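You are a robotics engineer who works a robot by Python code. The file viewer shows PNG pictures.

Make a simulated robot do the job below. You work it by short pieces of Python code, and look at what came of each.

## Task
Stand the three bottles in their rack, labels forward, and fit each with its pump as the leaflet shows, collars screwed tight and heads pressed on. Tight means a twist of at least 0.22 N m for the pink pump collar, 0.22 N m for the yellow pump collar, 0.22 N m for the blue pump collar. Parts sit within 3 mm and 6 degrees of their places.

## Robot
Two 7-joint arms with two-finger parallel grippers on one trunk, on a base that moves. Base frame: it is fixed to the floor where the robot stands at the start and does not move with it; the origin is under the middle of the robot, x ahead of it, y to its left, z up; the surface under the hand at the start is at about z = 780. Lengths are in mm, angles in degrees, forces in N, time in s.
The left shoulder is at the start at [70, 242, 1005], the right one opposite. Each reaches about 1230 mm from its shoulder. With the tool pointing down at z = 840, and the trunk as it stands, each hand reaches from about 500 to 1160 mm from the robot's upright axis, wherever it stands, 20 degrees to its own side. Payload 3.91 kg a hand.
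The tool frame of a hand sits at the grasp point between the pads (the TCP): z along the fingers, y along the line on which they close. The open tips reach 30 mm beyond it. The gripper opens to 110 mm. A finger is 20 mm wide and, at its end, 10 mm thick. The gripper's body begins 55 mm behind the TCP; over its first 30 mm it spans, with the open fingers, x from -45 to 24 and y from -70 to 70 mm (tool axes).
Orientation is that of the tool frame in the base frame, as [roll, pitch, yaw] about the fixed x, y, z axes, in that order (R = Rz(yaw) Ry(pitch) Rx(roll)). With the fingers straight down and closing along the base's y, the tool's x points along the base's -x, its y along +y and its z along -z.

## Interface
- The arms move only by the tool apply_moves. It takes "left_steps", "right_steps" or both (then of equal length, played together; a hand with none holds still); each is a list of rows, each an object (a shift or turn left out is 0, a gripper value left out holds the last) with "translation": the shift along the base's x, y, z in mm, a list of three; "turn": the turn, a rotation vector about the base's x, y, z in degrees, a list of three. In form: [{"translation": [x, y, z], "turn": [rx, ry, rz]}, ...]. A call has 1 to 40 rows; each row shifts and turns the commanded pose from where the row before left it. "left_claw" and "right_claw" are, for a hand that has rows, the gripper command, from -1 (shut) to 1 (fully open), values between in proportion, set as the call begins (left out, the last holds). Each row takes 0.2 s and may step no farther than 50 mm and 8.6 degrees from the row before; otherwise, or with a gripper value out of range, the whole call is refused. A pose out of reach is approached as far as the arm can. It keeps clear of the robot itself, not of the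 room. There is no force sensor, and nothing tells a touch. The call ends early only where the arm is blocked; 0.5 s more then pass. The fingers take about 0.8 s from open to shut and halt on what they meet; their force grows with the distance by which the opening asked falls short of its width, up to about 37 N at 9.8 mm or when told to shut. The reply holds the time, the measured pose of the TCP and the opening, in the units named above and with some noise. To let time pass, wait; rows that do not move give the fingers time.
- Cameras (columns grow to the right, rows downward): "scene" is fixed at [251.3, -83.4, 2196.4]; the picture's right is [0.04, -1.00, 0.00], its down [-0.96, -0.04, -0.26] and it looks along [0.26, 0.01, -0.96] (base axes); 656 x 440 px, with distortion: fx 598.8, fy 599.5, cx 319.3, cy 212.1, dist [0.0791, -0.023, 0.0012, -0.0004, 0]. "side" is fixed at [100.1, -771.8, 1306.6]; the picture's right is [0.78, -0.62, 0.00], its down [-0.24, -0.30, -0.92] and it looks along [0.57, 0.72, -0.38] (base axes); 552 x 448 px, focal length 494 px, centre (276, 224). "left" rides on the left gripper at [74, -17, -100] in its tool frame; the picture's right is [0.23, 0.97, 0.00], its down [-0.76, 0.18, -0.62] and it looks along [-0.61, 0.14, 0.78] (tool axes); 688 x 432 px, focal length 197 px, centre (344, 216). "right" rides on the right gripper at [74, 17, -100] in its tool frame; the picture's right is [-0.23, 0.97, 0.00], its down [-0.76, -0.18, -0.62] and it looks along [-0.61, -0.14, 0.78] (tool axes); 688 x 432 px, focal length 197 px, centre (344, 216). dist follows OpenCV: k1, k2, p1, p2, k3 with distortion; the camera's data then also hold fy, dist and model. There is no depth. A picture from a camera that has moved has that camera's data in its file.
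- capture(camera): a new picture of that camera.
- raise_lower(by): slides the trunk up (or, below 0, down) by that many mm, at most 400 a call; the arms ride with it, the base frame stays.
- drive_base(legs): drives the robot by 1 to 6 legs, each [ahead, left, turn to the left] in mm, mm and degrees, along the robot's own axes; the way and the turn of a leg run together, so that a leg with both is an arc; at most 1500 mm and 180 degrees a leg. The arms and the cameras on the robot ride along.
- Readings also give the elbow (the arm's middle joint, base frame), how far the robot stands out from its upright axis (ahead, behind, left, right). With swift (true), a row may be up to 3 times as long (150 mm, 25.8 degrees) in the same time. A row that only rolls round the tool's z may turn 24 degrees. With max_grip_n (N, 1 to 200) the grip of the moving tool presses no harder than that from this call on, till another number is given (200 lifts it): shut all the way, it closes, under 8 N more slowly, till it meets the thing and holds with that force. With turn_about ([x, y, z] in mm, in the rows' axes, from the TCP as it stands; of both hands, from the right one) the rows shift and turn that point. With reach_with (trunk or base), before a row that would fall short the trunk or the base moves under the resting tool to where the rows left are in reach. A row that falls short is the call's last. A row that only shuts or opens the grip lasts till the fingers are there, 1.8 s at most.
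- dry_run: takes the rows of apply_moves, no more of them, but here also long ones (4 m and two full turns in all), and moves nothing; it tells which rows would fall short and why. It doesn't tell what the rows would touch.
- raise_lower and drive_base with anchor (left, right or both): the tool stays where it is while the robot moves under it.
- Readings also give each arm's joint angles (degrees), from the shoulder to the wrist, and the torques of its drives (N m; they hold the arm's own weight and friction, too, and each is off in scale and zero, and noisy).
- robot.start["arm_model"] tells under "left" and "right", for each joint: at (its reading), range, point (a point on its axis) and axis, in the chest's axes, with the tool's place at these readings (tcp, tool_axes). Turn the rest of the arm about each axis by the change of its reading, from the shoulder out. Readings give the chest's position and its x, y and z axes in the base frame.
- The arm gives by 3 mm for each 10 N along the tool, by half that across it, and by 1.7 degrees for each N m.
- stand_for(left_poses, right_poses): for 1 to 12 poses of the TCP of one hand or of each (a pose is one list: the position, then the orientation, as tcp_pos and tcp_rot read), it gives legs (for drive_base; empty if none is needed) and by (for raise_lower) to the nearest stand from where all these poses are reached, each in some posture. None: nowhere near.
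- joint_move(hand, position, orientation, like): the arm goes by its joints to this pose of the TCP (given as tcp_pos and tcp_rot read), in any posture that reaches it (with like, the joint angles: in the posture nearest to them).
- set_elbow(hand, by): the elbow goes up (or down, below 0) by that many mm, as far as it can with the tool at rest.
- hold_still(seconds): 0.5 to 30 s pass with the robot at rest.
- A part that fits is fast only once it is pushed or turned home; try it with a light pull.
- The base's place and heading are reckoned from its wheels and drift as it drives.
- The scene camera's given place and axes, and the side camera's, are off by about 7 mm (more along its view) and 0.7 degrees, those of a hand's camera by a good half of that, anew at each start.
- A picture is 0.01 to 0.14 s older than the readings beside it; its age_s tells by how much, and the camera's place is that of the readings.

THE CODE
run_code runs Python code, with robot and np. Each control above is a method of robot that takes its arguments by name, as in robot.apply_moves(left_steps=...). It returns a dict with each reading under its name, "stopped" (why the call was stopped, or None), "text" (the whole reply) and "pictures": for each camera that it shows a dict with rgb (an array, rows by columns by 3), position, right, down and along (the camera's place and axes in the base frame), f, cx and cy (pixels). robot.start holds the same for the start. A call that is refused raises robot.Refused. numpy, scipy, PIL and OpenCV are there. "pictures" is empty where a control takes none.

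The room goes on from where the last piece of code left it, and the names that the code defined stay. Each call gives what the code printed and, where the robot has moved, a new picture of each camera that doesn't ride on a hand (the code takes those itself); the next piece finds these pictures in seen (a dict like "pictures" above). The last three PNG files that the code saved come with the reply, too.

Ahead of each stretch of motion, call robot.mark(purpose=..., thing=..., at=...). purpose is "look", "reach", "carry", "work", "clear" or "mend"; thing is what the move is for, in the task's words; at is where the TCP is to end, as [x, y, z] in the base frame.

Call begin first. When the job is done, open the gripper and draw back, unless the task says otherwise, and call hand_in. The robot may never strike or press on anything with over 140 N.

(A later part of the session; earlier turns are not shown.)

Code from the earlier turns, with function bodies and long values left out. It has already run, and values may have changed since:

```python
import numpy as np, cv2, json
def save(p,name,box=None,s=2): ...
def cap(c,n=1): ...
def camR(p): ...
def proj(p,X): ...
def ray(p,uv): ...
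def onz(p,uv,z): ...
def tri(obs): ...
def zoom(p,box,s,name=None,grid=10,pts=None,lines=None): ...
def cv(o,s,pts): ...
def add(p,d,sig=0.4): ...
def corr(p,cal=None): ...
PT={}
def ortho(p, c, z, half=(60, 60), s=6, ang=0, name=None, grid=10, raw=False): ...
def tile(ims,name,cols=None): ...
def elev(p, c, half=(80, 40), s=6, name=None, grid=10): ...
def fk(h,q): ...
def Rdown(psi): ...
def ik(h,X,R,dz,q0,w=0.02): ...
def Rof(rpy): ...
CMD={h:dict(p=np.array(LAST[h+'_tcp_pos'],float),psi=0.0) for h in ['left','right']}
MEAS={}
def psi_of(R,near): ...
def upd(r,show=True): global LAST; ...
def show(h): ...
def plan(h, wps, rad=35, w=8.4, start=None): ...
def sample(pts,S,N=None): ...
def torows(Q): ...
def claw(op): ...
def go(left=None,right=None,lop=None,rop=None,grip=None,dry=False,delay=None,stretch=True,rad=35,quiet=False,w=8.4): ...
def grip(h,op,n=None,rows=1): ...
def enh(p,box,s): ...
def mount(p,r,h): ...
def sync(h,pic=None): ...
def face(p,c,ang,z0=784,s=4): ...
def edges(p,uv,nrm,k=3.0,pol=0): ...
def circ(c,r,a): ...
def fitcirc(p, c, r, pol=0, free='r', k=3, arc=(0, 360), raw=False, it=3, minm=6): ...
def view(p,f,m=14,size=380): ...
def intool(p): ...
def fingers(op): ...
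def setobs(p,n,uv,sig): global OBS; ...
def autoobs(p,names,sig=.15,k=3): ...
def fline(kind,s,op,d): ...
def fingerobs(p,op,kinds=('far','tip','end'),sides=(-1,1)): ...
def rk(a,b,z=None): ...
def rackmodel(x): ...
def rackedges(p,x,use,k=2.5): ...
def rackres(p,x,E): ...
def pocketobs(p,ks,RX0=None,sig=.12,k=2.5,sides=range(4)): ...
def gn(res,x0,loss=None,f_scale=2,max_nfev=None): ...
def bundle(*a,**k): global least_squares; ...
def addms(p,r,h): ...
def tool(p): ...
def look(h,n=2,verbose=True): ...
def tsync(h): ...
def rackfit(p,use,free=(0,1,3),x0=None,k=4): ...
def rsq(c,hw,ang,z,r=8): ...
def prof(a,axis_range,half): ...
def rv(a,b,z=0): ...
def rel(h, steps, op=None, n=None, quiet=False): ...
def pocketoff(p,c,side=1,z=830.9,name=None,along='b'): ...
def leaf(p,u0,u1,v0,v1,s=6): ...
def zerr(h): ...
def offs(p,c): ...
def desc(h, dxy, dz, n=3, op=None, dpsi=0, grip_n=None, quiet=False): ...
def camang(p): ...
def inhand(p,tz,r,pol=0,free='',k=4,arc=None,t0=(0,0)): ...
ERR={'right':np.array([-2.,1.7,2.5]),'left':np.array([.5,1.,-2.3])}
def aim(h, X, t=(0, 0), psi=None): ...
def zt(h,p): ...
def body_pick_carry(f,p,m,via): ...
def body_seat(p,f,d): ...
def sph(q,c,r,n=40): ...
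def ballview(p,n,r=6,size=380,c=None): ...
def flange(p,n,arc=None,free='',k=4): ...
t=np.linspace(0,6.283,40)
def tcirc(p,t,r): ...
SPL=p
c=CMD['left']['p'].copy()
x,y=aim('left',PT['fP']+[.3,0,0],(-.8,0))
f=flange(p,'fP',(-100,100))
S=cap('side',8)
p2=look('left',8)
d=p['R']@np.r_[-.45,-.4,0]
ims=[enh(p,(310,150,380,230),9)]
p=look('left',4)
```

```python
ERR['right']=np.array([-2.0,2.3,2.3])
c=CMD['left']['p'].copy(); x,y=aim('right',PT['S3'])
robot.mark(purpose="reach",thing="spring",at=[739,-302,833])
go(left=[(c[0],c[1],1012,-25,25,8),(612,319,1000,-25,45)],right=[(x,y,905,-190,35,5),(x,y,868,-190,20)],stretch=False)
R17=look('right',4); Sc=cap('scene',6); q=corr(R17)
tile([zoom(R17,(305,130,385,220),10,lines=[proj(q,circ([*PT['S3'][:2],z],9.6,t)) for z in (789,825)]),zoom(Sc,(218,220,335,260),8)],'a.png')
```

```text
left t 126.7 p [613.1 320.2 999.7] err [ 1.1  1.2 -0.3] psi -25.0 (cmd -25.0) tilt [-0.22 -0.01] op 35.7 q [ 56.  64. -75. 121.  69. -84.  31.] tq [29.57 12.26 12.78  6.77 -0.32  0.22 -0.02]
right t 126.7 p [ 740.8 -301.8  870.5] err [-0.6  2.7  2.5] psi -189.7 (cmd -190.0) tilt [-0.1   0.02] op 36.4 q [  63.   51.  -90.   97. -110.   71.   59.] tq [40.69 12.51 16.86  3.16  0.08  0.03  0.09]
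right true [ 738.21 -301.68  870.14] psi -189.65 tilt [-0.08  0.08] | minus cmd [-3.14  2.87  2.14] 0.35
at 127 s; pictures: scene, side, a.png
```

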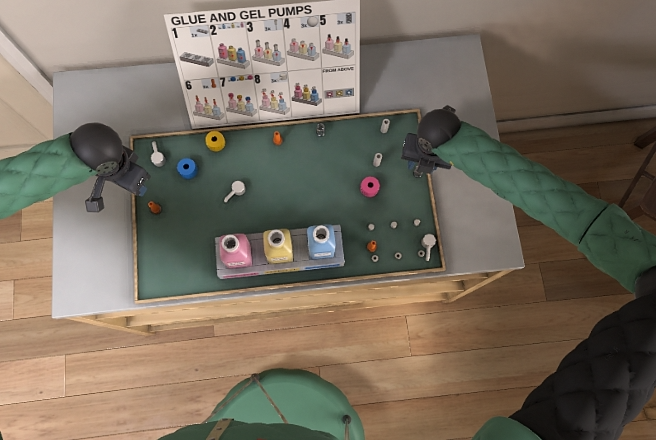

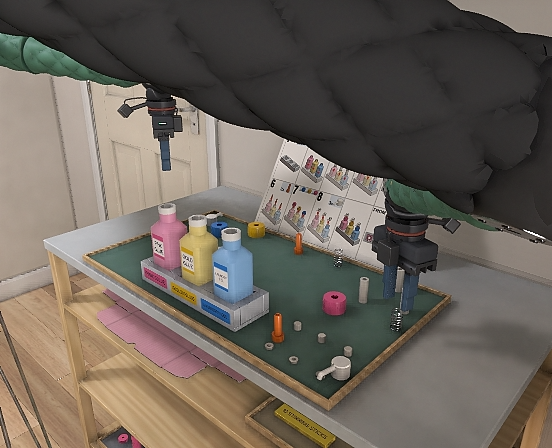

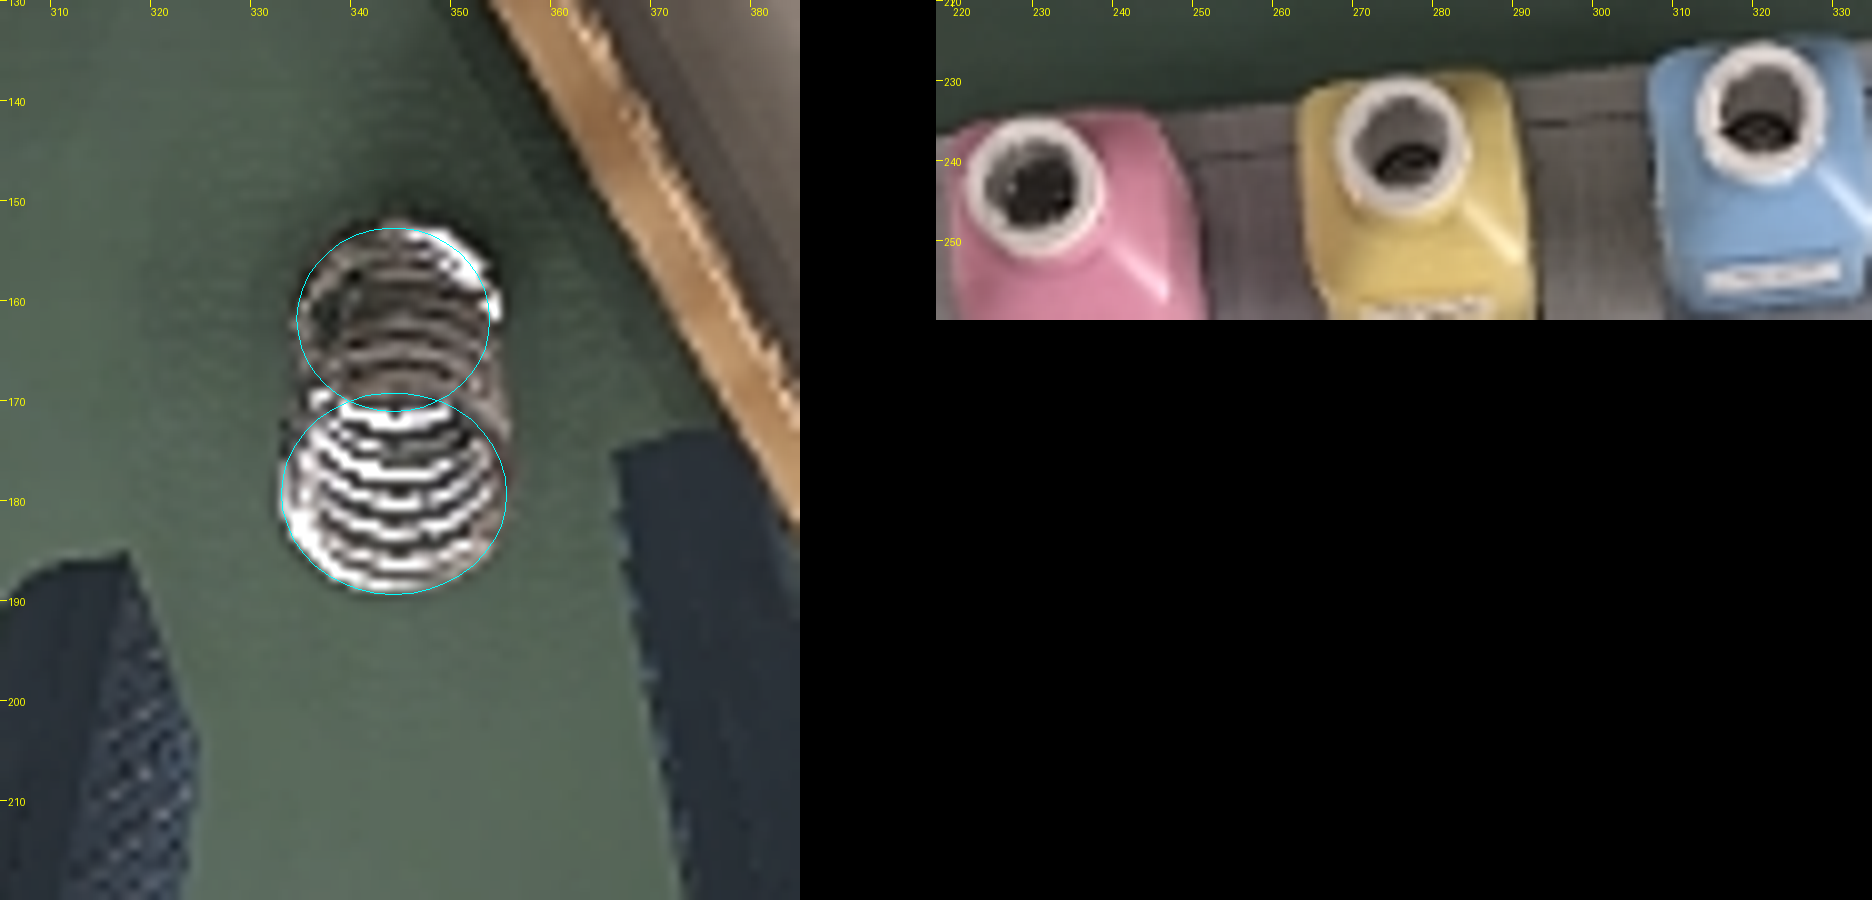

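```python
def spring_pick_carry(p,uv,n,psi2):
    b=onz(corr(p),uv,825)[0]; o=offs(p,b); print(b,o)
    desc('right',o[:2],833-zt('right',p),4)
    grip('right',0,15)
    p=look('right',4); tz=zt('right',p)
    ims=[zoom(p,(305,145,385,225),10,lines=[tcirc(p,(0,0,tz-825),9.6),tcirc(p,(0,0,tz-789),9.6)])]
    assert 16<MEAS['right']['op']<21
    c=CMD['right']['p'].copy(); x,y=aim('right',PT[n]); ps=CMD['right']['psi']
    robot.mark(purpose="carry",thing="spring",at=[*PT[n][:2],989])
    v=np.array([x,y])-c[:2]; v=v/np.linalg.norm(v)*40
    go(right=[(c[0],c[1],900,ps,35,5),(c[0]+v[0],c[1]+v[1],1036,ps,45,40),(x,y,1040,psi2,42,14),(x,y,1013,psi2,14)])
    p=look('right',4); f=flange(p,n,(-100,100)); print(f['c'],f['t'],f['rms'])
    ims.append(zoom(p,(305,145,385,225),10,lines=[f['line'],tcirc(p,(0,0,tz-825),9.6),tcirc(p,(0,0,tz-789),9.6)])); tile(ims,'a.png')
    return p,f,tz
p,f,tz=spring_pick_carry(R17,(344.5,179),'fB',-190)
```

```text
[ 739.95563271 -302.5752196   825.        ] [  1.74571124  -0.89714203 -45.14008509]
right t 127.9 p [ 742.5 -303.2  832.2] err [-0.6  2.2  1.5] psi -189.7 (cmd -190.0) tilt [-0.1   0.02] op 36.4 q [  61.   49.  -91.   94. -112.   69.   58.] tq [40.58 12.78 15.93  5.12 -0.06 -0.11 -0.1 ]
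right t 129.4 p [ 742.4 -303.2  832.2] err [-0.7  2.2  1.5] psi -189.7 (cmd -190.0) tilt [0. 0.] op 19.4 q [  61.   49.  -91.   94. -112.   69.   58.] tq [39.83 12.86 15.69  4.2  -0.11 -0.13  0.02]
right true [ 741.27 -303.34  833.18] psi -189.64 tilt [-0.04  0.06] | minus cmd [-1.82  2.11  2.5 ] 0.36
right t 132.7 p [ 540.8  -81.4 1015.1] err [-0.6  0.3  2.1] psi -189.7 (cmd -190.0) tilt [-0.1   0.02] op 19.4 q [  67.   42.  -90.  128. -113.   88.   96.] tq [38.29  4.22 14.48  5.53  0.17  0.19 -0.02]
right true [ 539.7   -78.73 1015.42] psi -189.73 tilt [0.   0.05] | minus cmd [-1.7   2.97  2.42] 0.27
[538.75711471 -76.51327372 957.        ] [-1.29505694 -1.97502359 58.42494671] 0.08108207347487117
at 133 s; pictures: scene, side, a.png
```

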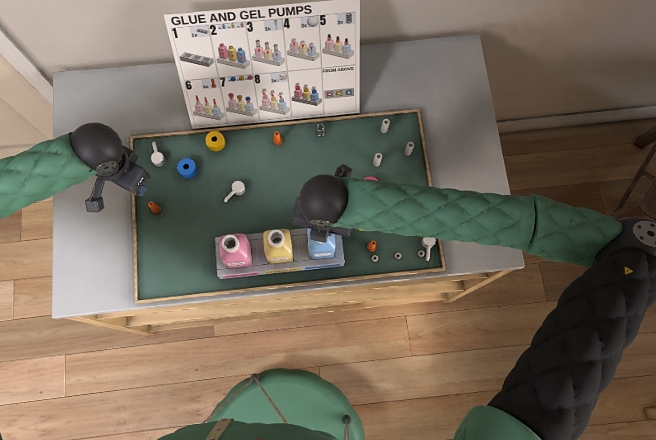

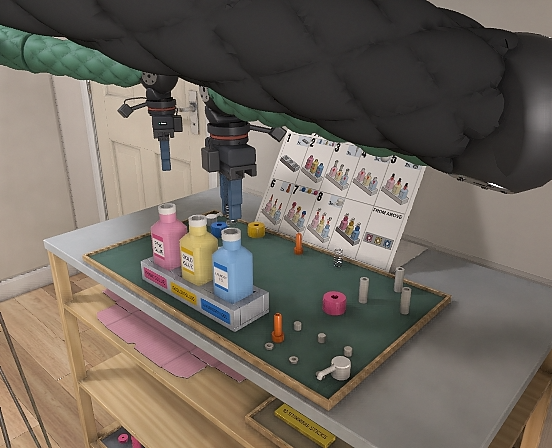

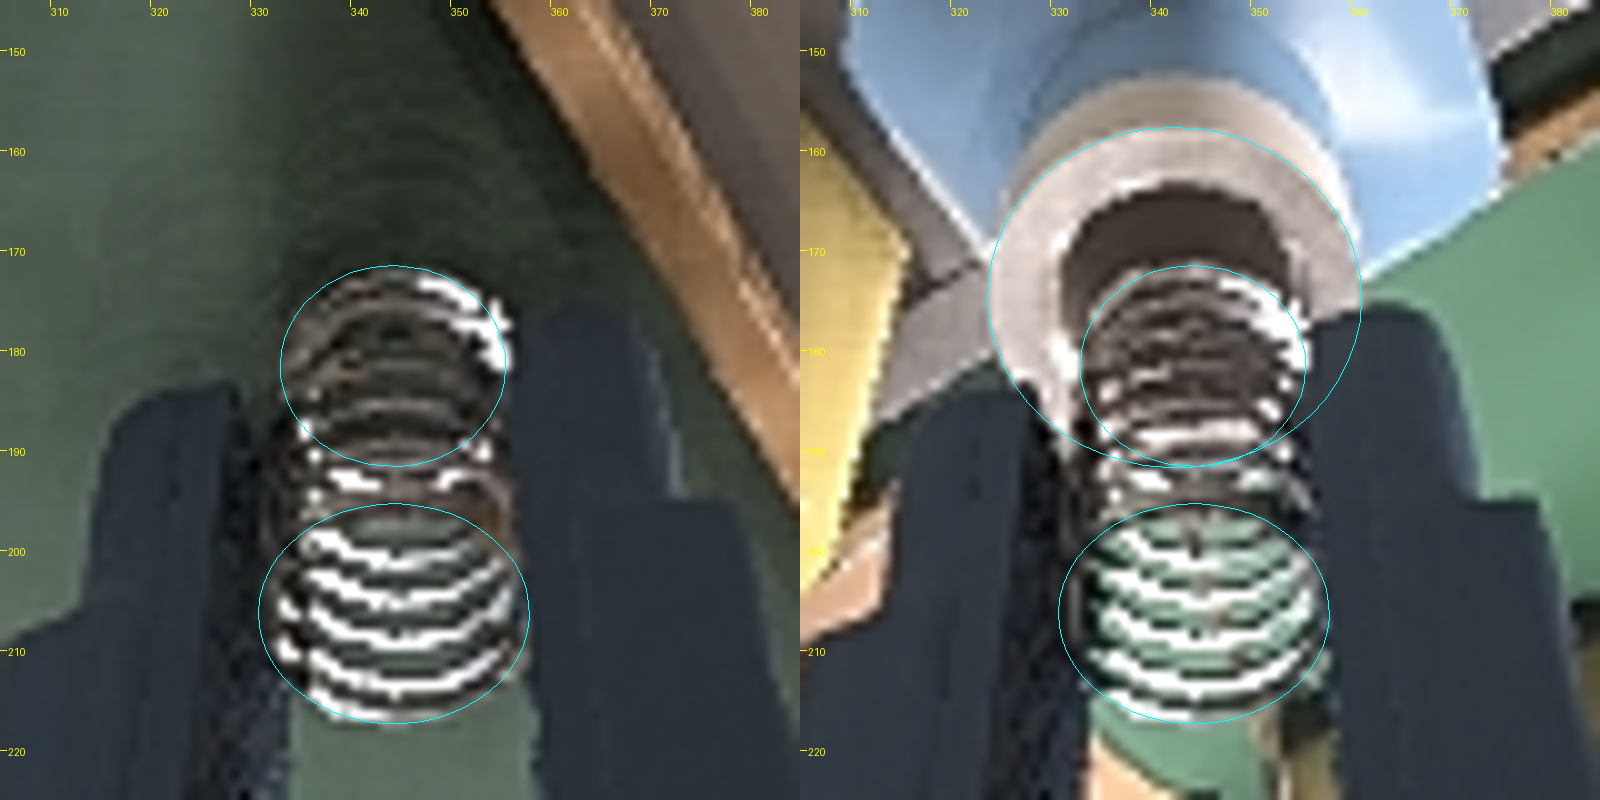

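```python
def spring_in(p,f,n):
    d=p['R']@np.r_[f['t'][:2],0]; dz=989.3-zt('right',p)
    rel('right',[(d[0],d[1],dz*.2),(0,0,dz*.25),(0,0,dz*.22),(0,0,dz*.2),(0,0,dz*.13)])
    p=look('right',3); ims=[enh(p,(310,150,380,230),8)]; f=flange(p,n,(-70,70)); print(f['t'])
    assert zt('right',p)<992.5
    robot.mark(purpose="clear",thing="spring",at=[*PT[n][:2],1015])
    grip('right',36)
    p=look('right',4); ims.append(enh(p,(310,150,380,230),8)); f=flange(p,n,free='z'); print(f['c'])
    return ims
ims=spring_in(p,f,'fB')
c=CMD['right']['p'].copy(); x,y=aim('right',PT['S2'])
robot.mark(purpose="reach",thing="spring",at=[834,-60,833])
go(right=[(c[0],c[1],1008,-190,25,8),(x-30,y,985,-190,45,45),(x,y,905,-190,40,5),(x,y,868,-190,20)])
R18=look('right',4); q=corr(R18)
ims.append(zoom(R18,(305,130,385,210),8,lines=[proj(q,circ([*PT['S2'][:2],z],9.6,t)) for z in (789,825)])); tile(ims,'a.png')
save(R18,'b.png',None,2)
```

```text
right t 134.0 p [538.1 -78.5 988.9] err [-2.4  1.   1.9] psi -189.7 (cmd -190.0) tilt [-0.1   0.02] op 19.4 q [  66.   42.  -92.  127. -115.   86.   96.] tq [37.23  5.92 14.8   5.97 -0.02  0.1   0.14]
right true [536.84 -76.81 988.38] psi -189.72 tilt [-0.03 -0.1 ] | minus cmd [-3.62  2.72  1.34] 0.28
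[ 1.12590528  0.73250845 31.38028868]
right t 134.8 p [538.2 -78.6 988.9] err [-2.3  0.9  1.9] psi -189.7 (cmd -190.0) tilt [-0.12 -0.08] op 36.4 q [  66.   42.  -92.  127. -115.   86.   96.] tq [37.9   5.69 14.46  5.41 -0.06  0.1   0.14]
right true [536.86 -76.89 988.31] psi -189.72 tilt [-0.07 -0.14] | minus cmd [-3.59  2.65  1.27] 0.28
[542.24493372 -79.91105282 956.69514006]
right t 137.7 p [834.6 -58.7 873. ] err [-1.   3.2  5. ] psi -189.7 (cmd -190.0) tilt [-0.21 -0.06] op 36.4 q [  66.   26.  -90.   80. -110.   76.   66.] tq [51.08  3.41 15.64  4.01 -0.08 -0.02  0.19]
right true [833.86 -58.72 872.03] psi -189.72 tilt [-0.13 -0.05] | minus cmd [-1.69  3.18  4.03] 0.28
at 138 s; pictures: scene, side, a.png, b.png
```

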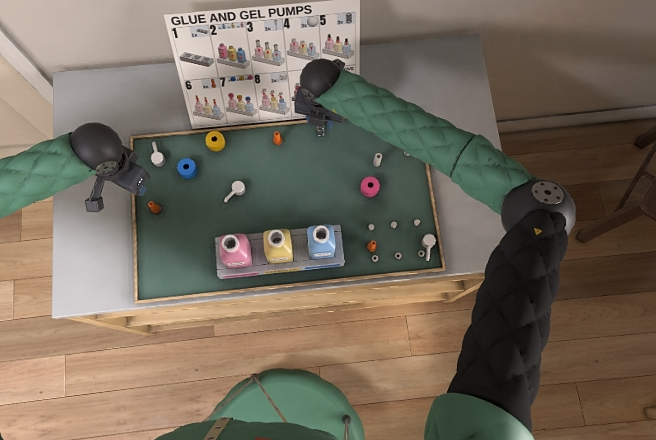

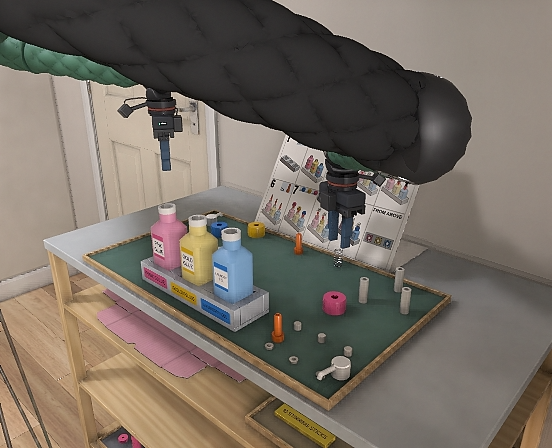

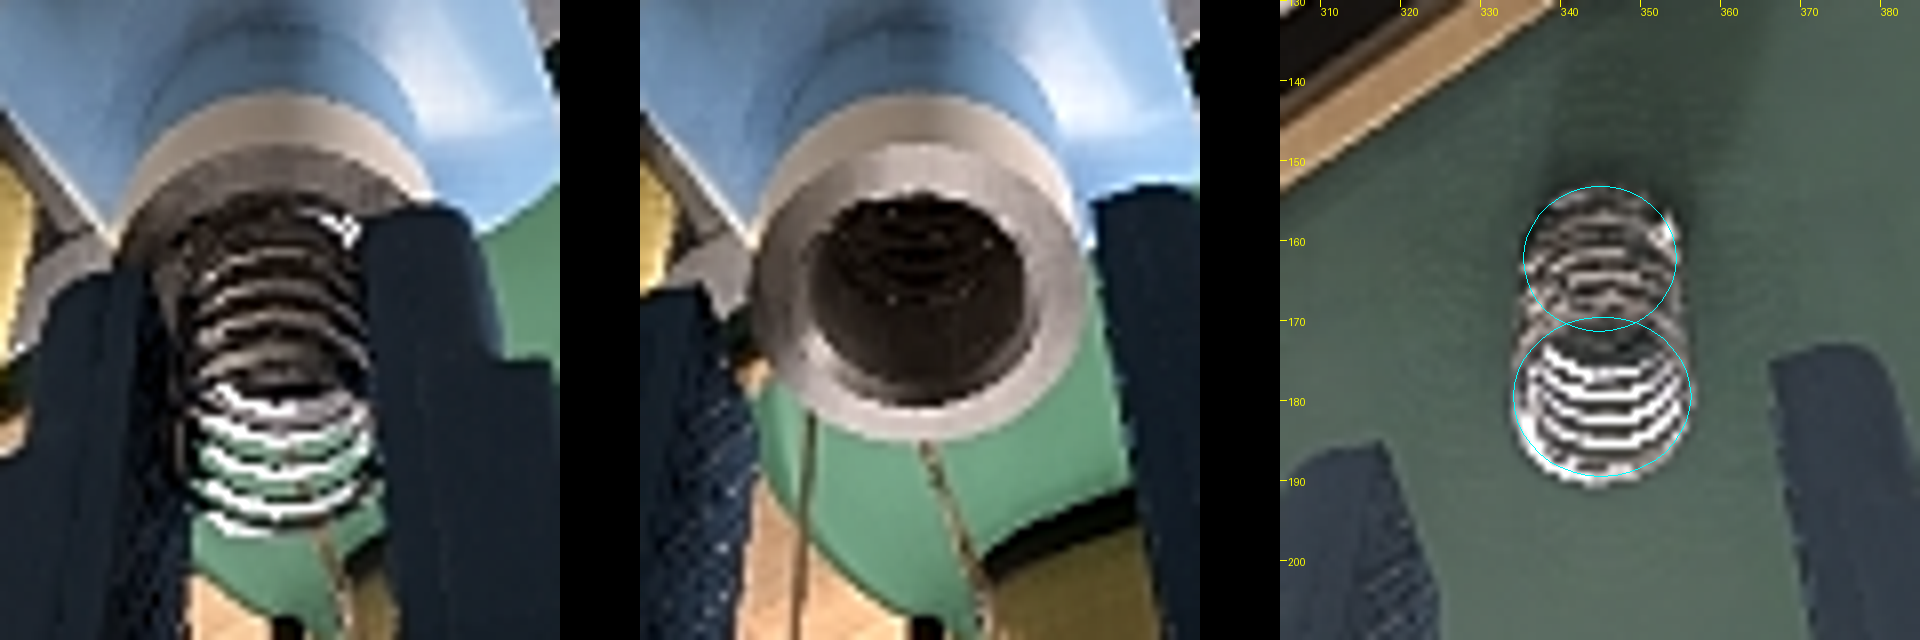

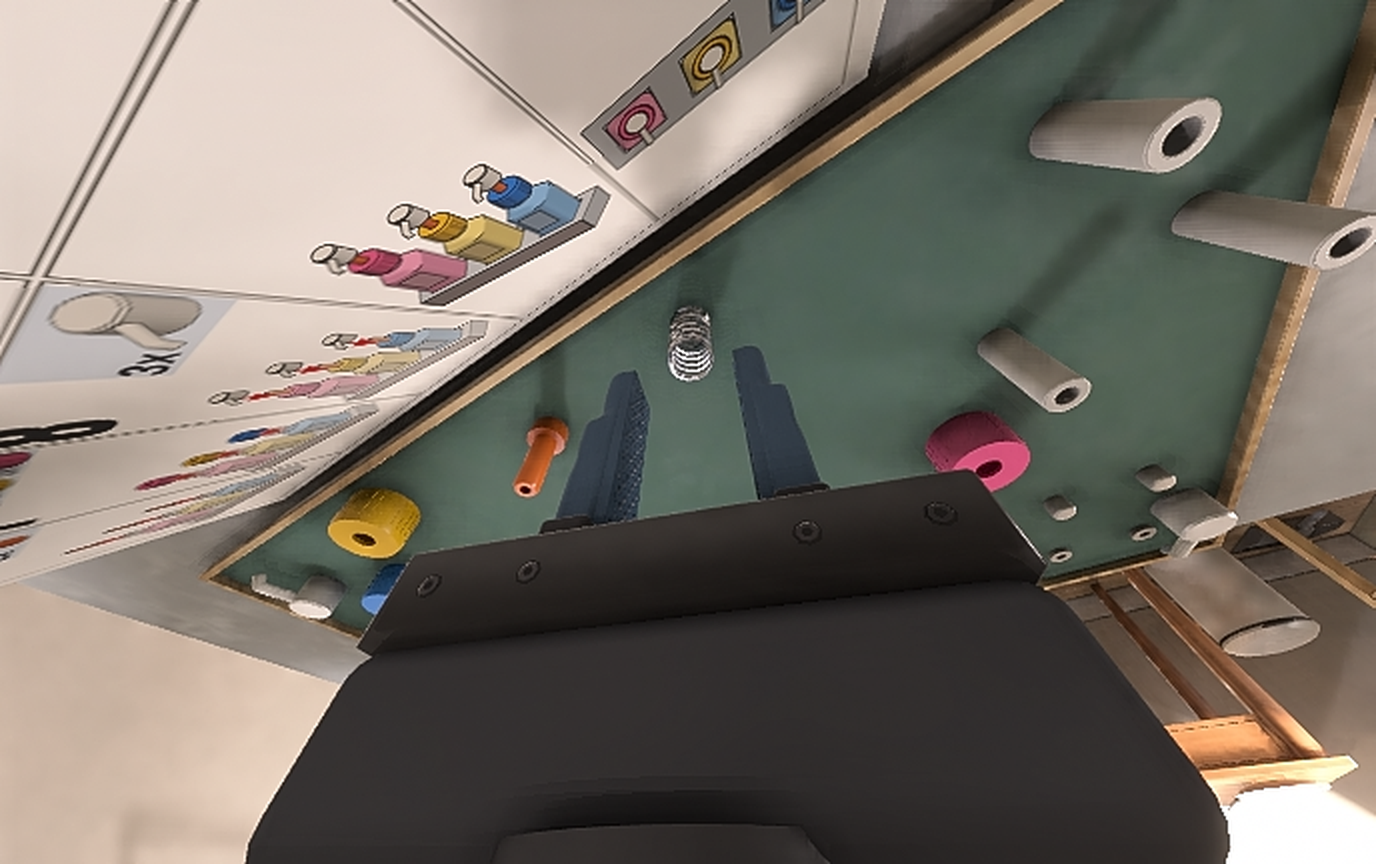

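```python
p,f,tz=spring_pick_carry(R18,(345.2,180.2),'fY',-190)
```

```text
[833.33316991 -59.44795085 825.        ] [ -0.5305696   -0.72376208 -47.02938987]
right t 139.1 p [833.8 -60.4 830.8] err [-1.2  2.2  2.3] psi -189.7 (cmd -190.0) tilt [-0.21 -0.06] op 36.4 q [  64.   25.  -91.   77. -111.   73.   65.] tq [50.91  3.26 16.62  4.74 -0.07  0.1   0.07]
right t 140.7 p [834.1 -60.9 830.7] err [-0.9  1.7  2.2] psi -189.7 (cmd -190.0) tilt [ 0.18 -0.13] op 19.6 q [  64.   25.  -91.   77. -112.   73.   65.] tq [50.75  4.13 16.01  4.33  0.05  0.11  0.18]
right true [833.28 -59.66 831.24] psi -189.66 tilt [ 0.18 -0.25] | minus cmd [-1.75  2.97  2.76] 0.34
right t 144.1 p [ 524.5   13.2 1015.9] err [-0.7 -0.3  2.9] psi -189.8 (cmd -190.0) tilt [0.03 0.2 ] op 19.5 q [  68.   31.  -91.  125. -114.   90.  104.] tq [40.33  3.24 14.66  5.63 -0.06  0.04 -0.03]
right true [ 523.69   14.43 1017.4 ] psi -189.76 tilt [-0.06  0.24] | minus cmd [-1.51  0.93  4.4 ] 0.24
[523.73540392  15.46339921 957.        ] [-0.0254194  -0.79629481 60.40545329] 0.1150306730223532
at 144 s; pictures: scene, side, a.png
```

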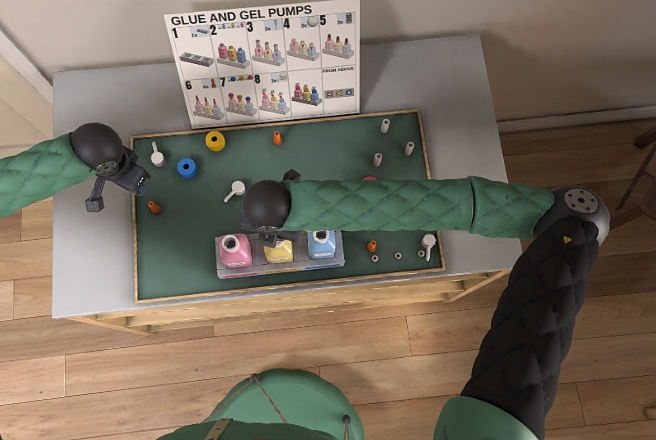

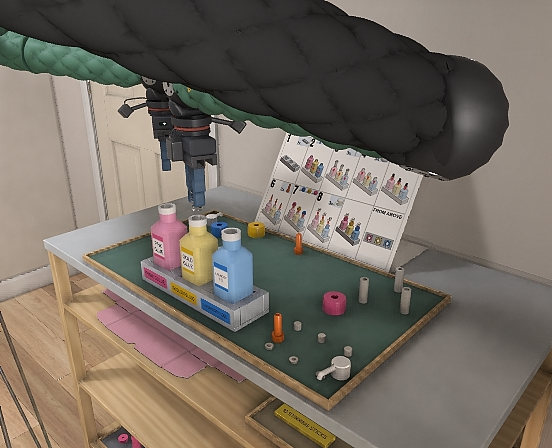

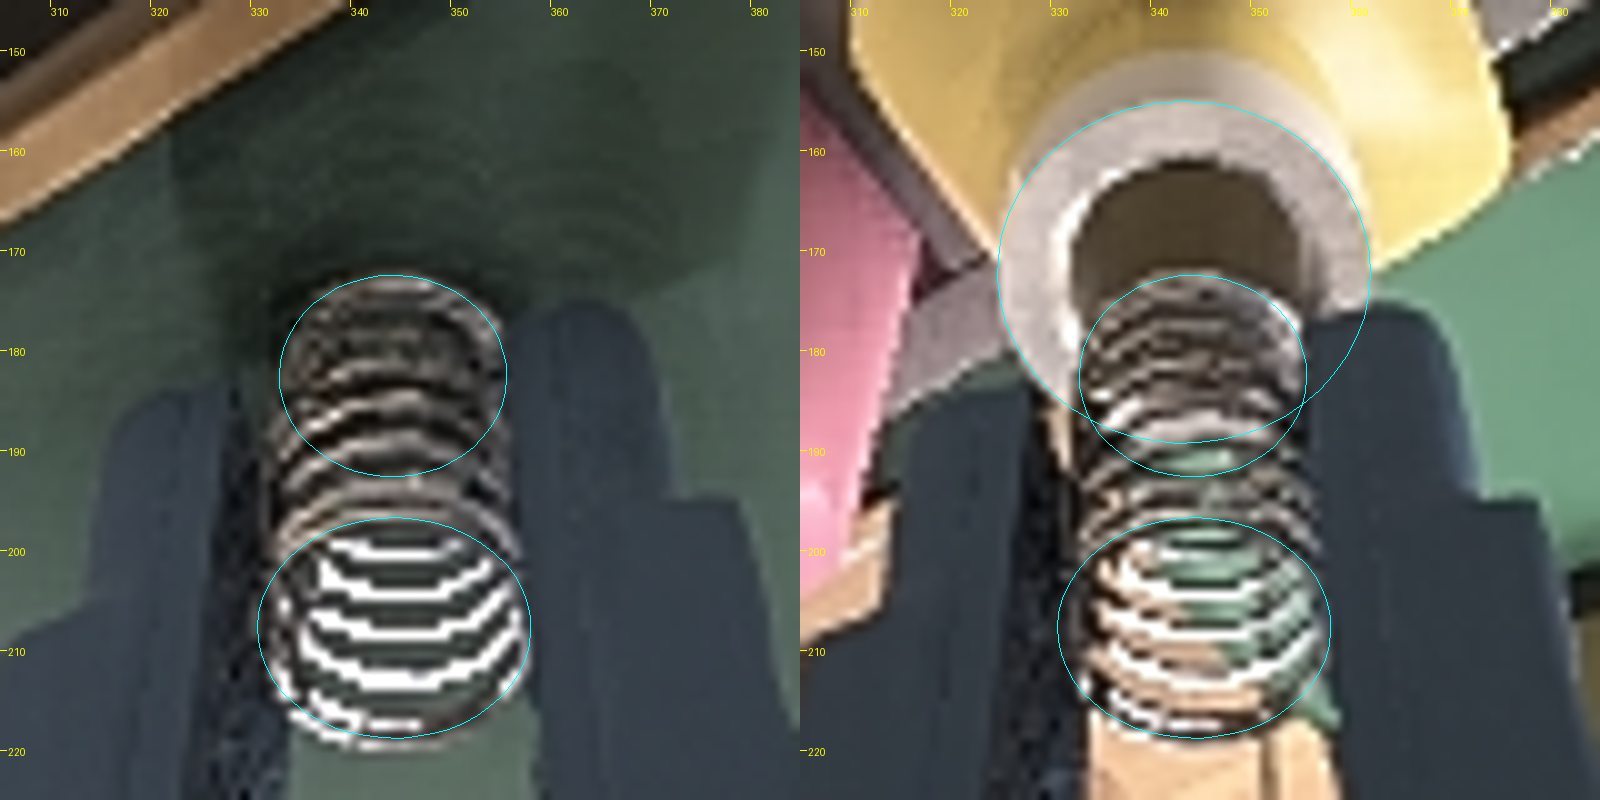

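```python
ims=spring_in(p,f,'fY')
p=look('right',8); f=inhand(p,31,17.1,free='z',k=4); print(f['c'],f['t']); q=corr(p)
a=p['rgb'].astype(float); pe=dict(p); pe['rgb']=(255*(a/255)**.55).astype(np.uint8)
ims=[zoom(pe,(320,165,370,215),14),zoom(pe,(320,165,370,215),14,lines=[f['line']]+[proj(q,circ(f['c']-[0,0,dz],9.3,t)) for dz in (10,15,20)])]
c=CMD['right']['p'].copy(); x,y=aim('right',PT['pR'])
robot.mark(purpose="reach",thing="piston",at=[551,-198,849])
go(right=[(c[0],c[1],1008,-190,25,8),(x,y+10,1008,-171,45,25),(x,y,915,-171,40,5),(x,y,880,-171,20)],rop=30)
R19=look('right',4); q=corr(R19)
g=fitcirc(R19,PT['pR'],2.7,1,k=4); print(g['c'],offs(R19,g['c']),g['r'])
tile(ims,'a.png')
zoom(R19,(315,135,375,205),14,'b.png',lines=[g['line']]+[proj(q,circ([*g['c'][:2],z],r,t)) for z,r in ((838.7,6),(800.7,10.3),(788.7,10.3))])
```

```text
right t 145.6 p [525.3  15.1 989.6] err [-0.   0.8  4. ] psi -189.8 (cmd -190.0) tilt [0.03 0.2 ] op 19.5 q [  66.   31.  -93.  124. -116.   89.  103.] tq [39.07  3.15 15.79  5.05  0.06 -0.04  0.02]
right true [523.7   15.16 988.23] psi -189.80 tilt [0.1  0.11] | minus cmd [-1.61  0.87  2.58] 0.2
[ 0.06192372  0.55582769 31.23295487]
right t 146.1 p [524.5  14.4 989.1] err [-0.8  0.1  3.5] psi -189.8 (cmd -190.0) tilt [0.02 0.1 ] op 36.4 q [  66.   31.  -93.  124. -116.   89.  103.] tq [39.48  1.48 15.4   5.36  0.07 -0.03  0.04]
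right true [524.32  15.37 989.21] psi -189.83 tilt [-0.13  0.1 ] | minus cmd [-0.99  1.08  3.56] 0.17
[523.67184155  15.42518825 956.49774341]
right true [524.32  15.37 989.21] psi -189.83 tilt [-0.13  0.1 ] | minus cmd [-0.99  1.08  3.56] 0.17
[523.6753968   15.42535264 956.50192703] [-0.56396606  0.09397967 32.70541628]
right t 148.9 p [ 549.5 -198.6  883.8] err [-3.4  1.7  3.8] psi -170.9 (cmd -171.0) tilt [ 0.02 -0.1 ] op 30.6 q [  62.   52.  -99.  121. -122.   74.   66.] tq [33.83 10.77 14.    7.31 -0.1   0.03  0.1 ]
right true [ 549.61 -198.43  882.75] psi -170.85 tilt [-0.04 -0.12] | minus cmd [-3.24  1.86  2.75] 0.15
[ 551.06092907 -198.523154    838.74755862] [  1.44764965  -0.09731464 -44.00050086] 2.7566783098277834
at 149 s; pictures: scene, side, a.png, b.png
```

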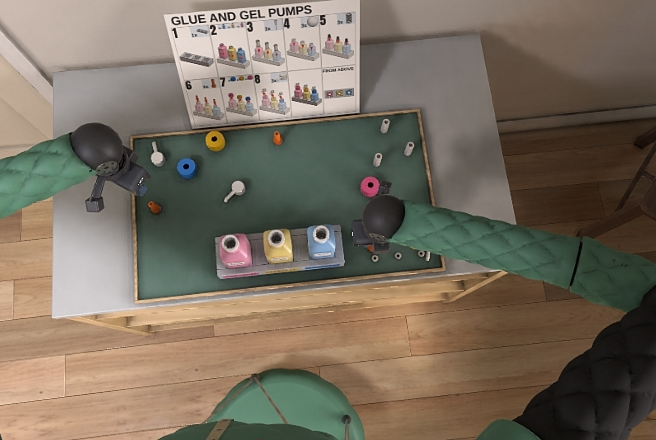

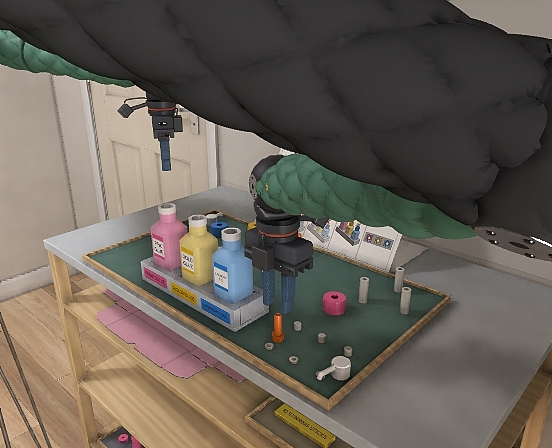

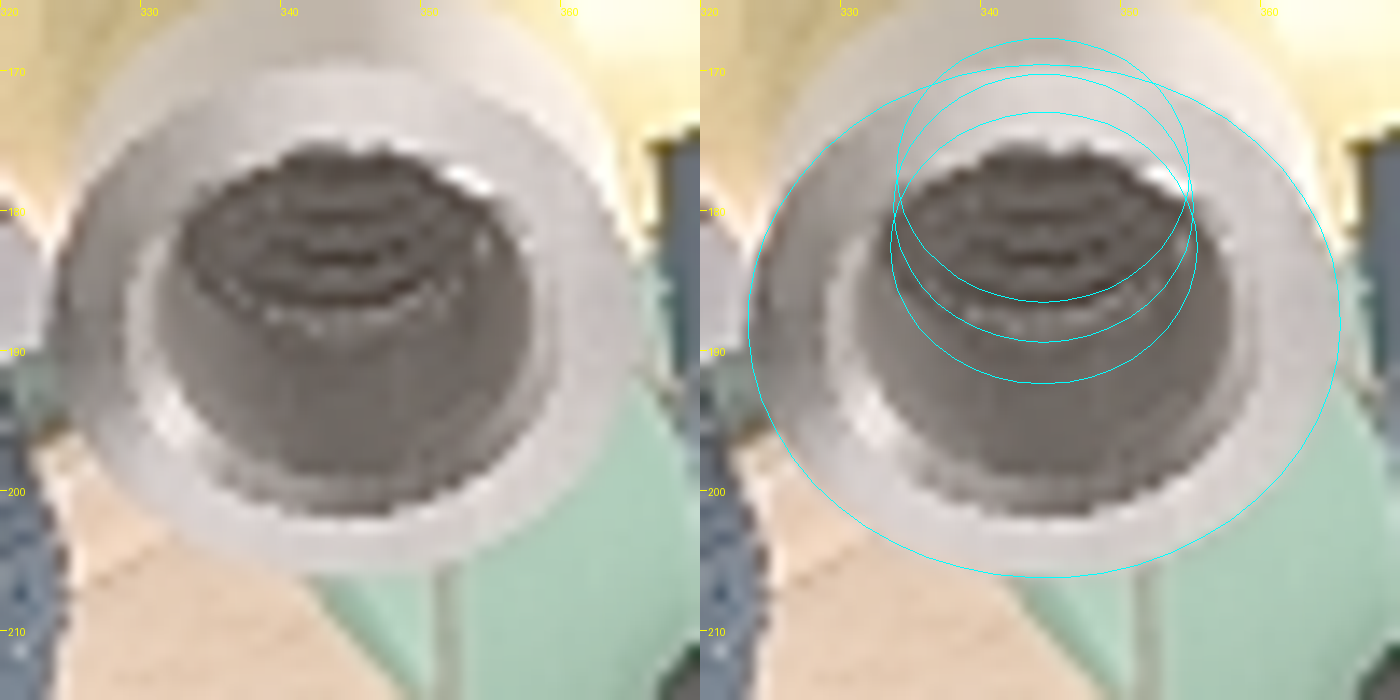

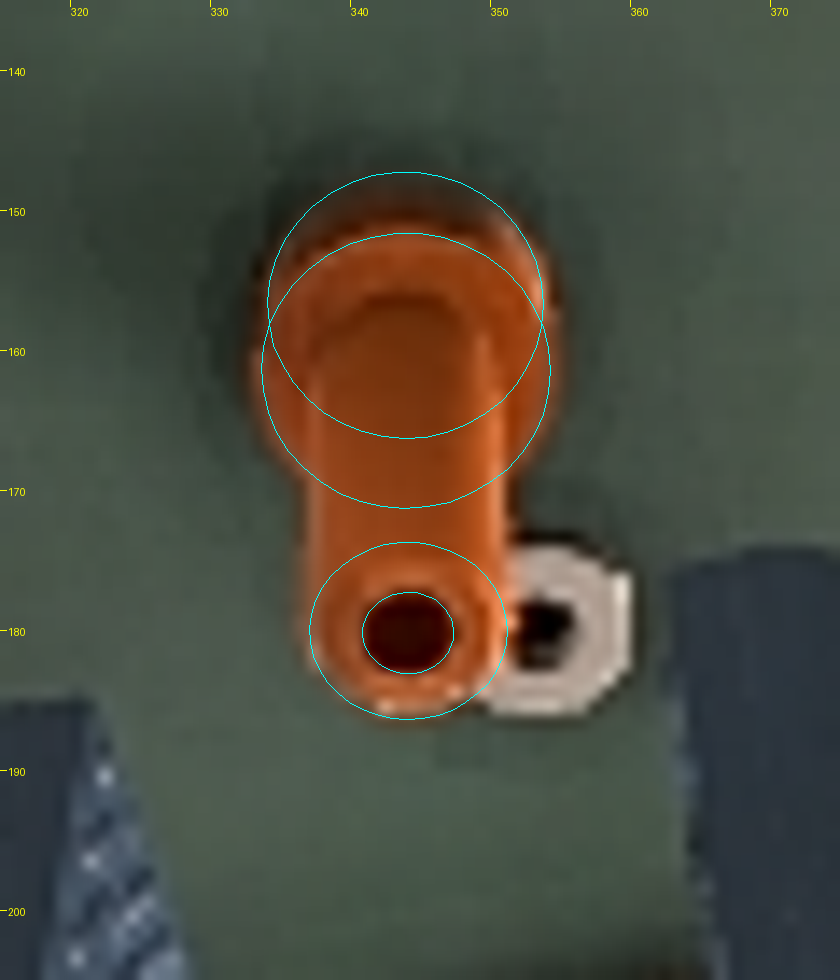

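```python
def piston_pick_carry(h,p,g,n,psi2,lift=45):
    o=offs(p,g['c']); desc(h,o[:2],847.5-zt(h,p),4)
    grip(h,0,15)
    p=look(h,3); tz=zt(h,p); g=inhand(p,tz-838.7,2.75,1,k=4); print('top in tool',g['t'],g['rms'])
    assert 10<MEAS[h]['op']<15
    ims=[zoom(p,(310,145,380,225),10,lines=[g['line'],tcirc(p,(*g['t'][:2],tz-800.7),10.8)])]
    c=CMD[h]['p'].copy(); x,y=aim(h,PT[n],g['t'][:2],psi2); ps=CMD[h]['psi']; e=ERR[h][2]
    robot.mark(purpose="carry",thing="piston",at=[*PT[n][:2],1001])
    v=np.array([x,y])-c[:2]; v=v/np.linalg.norm(v)*min(40,max(0,np.linalg.norm(v)-130))
    go(**{h:[(c[0],c[1],910,ps,35,5),(c[0]+v[0],c[1]+v[1],1050-e,ps,45,lift),(x,y,1050-e,psi2,42,14),(x,y,1022.5-e,psi2,14)]})
    p=look(h,4); g=inhand(p,g['t'][2],2.75,1,k=2,t0=g['t'][:2]); print('top in tool',g['t'])
    f=flange(p,n,(-100,100)); print('flange',f['c'],f['t'],f['rms'])
    u=inhand(p,g['t'][2]+38,10.8,0,k=2.5,t0=g['t'][:2],arc=(-110,110)); print('foot in tool',u['t'],u['rms'])
    ims.append(zoom(p,(310,145,380,225),10,lines=[f['line'],g['line'],u['line']])); tile(ims,'a.png')
    return p,f,g,u
p,f,g,u=piston_pick_carry('right',R19,g,'fB',-171)
```

```text
right t 150.0 p [ 552.1 -197.2  847.5] err [-2.2  3.2  3.3] psi -170.9 (cmd -171.0) tilt [ 0.02 -0.1 ] op 30.6 q [  60.   51.  -99.  118. -124.   72.   65.] tq [34.83 11.24 14.1   7.47  0.   -0.03  0.11]
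right t 151.6 p [ 552.3 -197.3  847.3] err [-2.   3.1  3.1] psi -170.9 (cmd -171.0) tilt [-0.21  0.07] op 12.3 q [  60.   51.  -99.  118. -124.   72.   65.] tq [35.25 10.8  13.31  7.18  0.06  0.14 -0.03]
right true [ 552.54 -197.17  845.6 ] psi -170.81 tilt [-0.14  0.1 ] | minus cmd [-1.76  3.21  1.37] 0.19
top in tool [-1.29200306  0.31239703  7.75053328] 0.14124719981834355
right t 154.1 p [ 543.   -81.6 1022.6] err [ 0.4 -0.4  2.4] psi -170.9 (cmd -171.0) tilt [-0.21  0.07] op 12.3 q [  71.   42.  -94.  128. -111.   86.   78.] tq [39.08  5.45 14.87  5.22 -0.01  0.21  0.16]
right true [ 540.89  -79.86 1023.26] psi -170.78 tilt [-0.11  0.08] | minus cmd [-1.74  1.33  3.06] 0.22
top in tool [-1.26034598  0.35917218  7.75040332]
flange [538.20872694 -77.21172708 957.        ] [-2.10848526 -2.93980024 66.26376325] 0.15328963372659485
foot in tool [-1.4683826   0.51273577 45.75051097] 0.10213769528995356
at 154 s; pictures: scene, side, a.png
```

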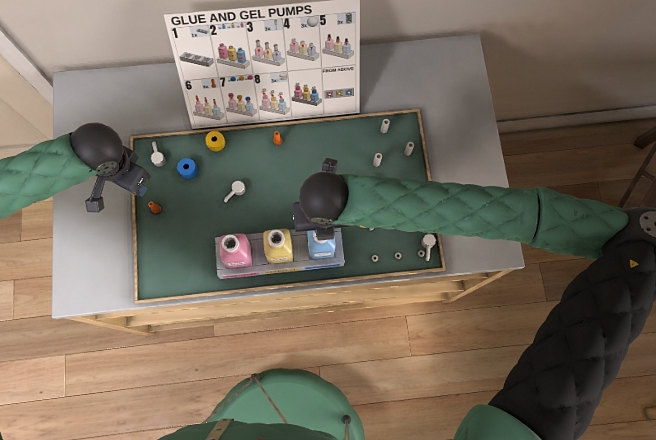

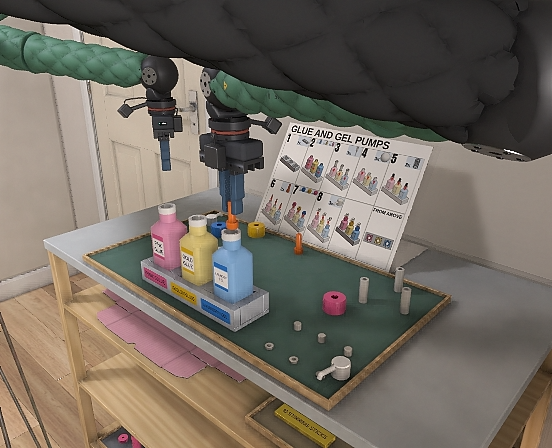

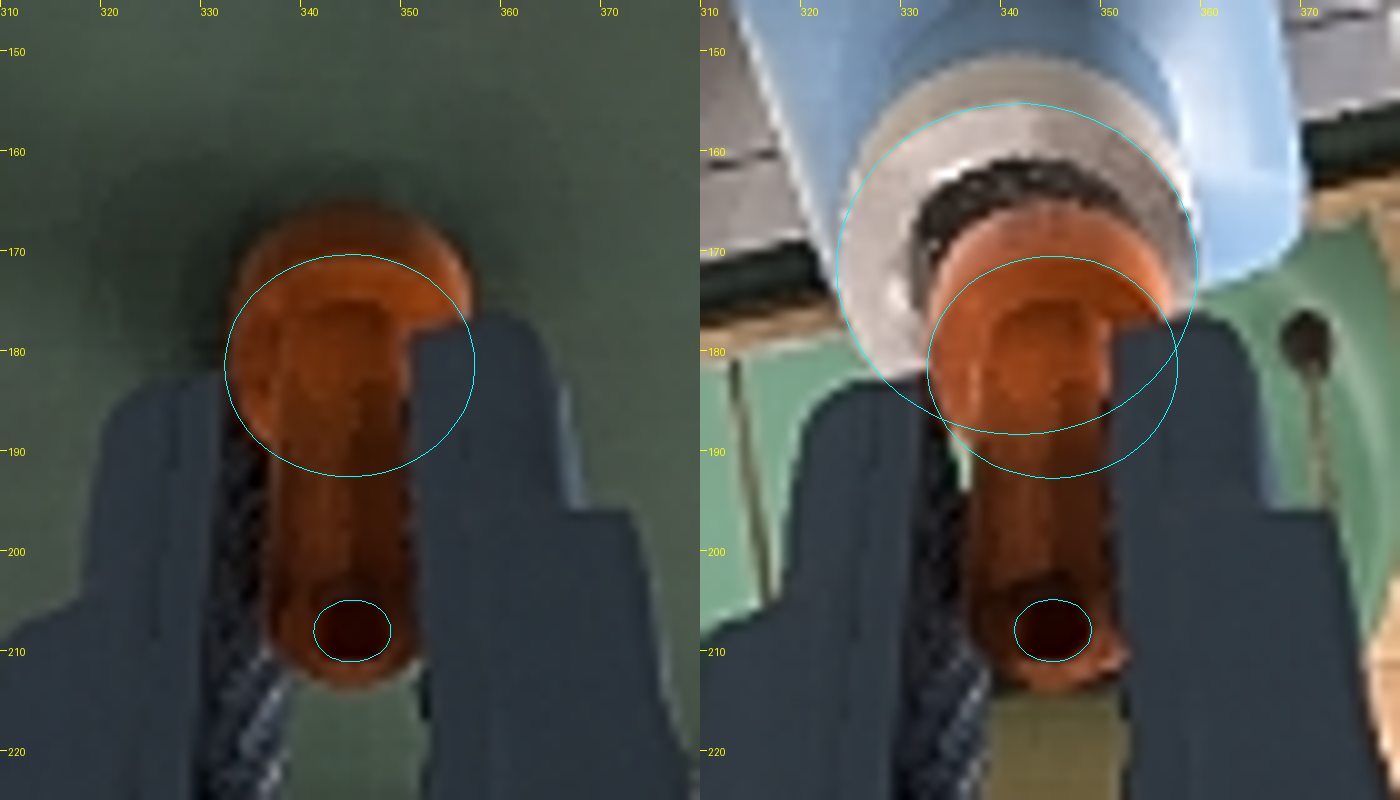

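```python
def piston_in(h,p,f,g,u,n):
    d=p['R']@np.r_[(f['t']-u['t'])[:2],0]; z0=zt(h,p); dz=992.3+g['t'][2]-z0; print(d,dz)
    rel(h,[(d[0]*.7,d[1]*.7,-1.5),(d[0]*.3,d[1]*.3,-2.5),(0,0,(dz+4)*.25),(0,0,(dz+4)*.3),(0,0,(dz+4)*.27),(0,0,(dz+4)*.18)])
    p=look(h,3); g2=inhand(p,g['t'][2],2.75,1,k=3,t0=g['t'][:2]); print('top in tool',g2['t'],g2['c'])
    f2=flange(p,n,(-80,80)); print('flange',f2['c'],f2['t'])
    return p,g2,[zoom(p,(310,145,380,225),10,lines=[g2['line'],f2['line']])]
p,g2,ims=piston_in('right',p,f,g,u,'fB')
S=cap('side',4); ims.append(elev(S,[*PT['fB'][:2],970],(40,30),10)); tile(ims,'a.png')
```

```text
[-1.18500125  3.30536891  0.00668703] -22.877200405016424
right t 155.8 p [ 540.2  -76.  1001.9] err [-1.2  1.9  4.6] psi -170.8 (cmd -171.0) tilt [-0.2  -0.03] op 12.3 q [  70.   41.  -94.  127. -113.   85.   78.] tq [36.01  6.18 12.59  4.05  0.03 -0.28  0.07]
right true [ 539.02  -74.95 1001.22] psi -170.85 tilt [-0.1  -0.09] | minus cmd [-2.42  2.93  3.9 ] 0.15
top in tool [-1.28429584  0.32655823  7.750409  ] [537.79479161 -75.48882152 993.47225599]
flange [536.09703741 -80.43450907 957.        ] [-3.67744062  4.89496389 44.232873  ]
at 156 s; pictures: scene, side, a.png
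```

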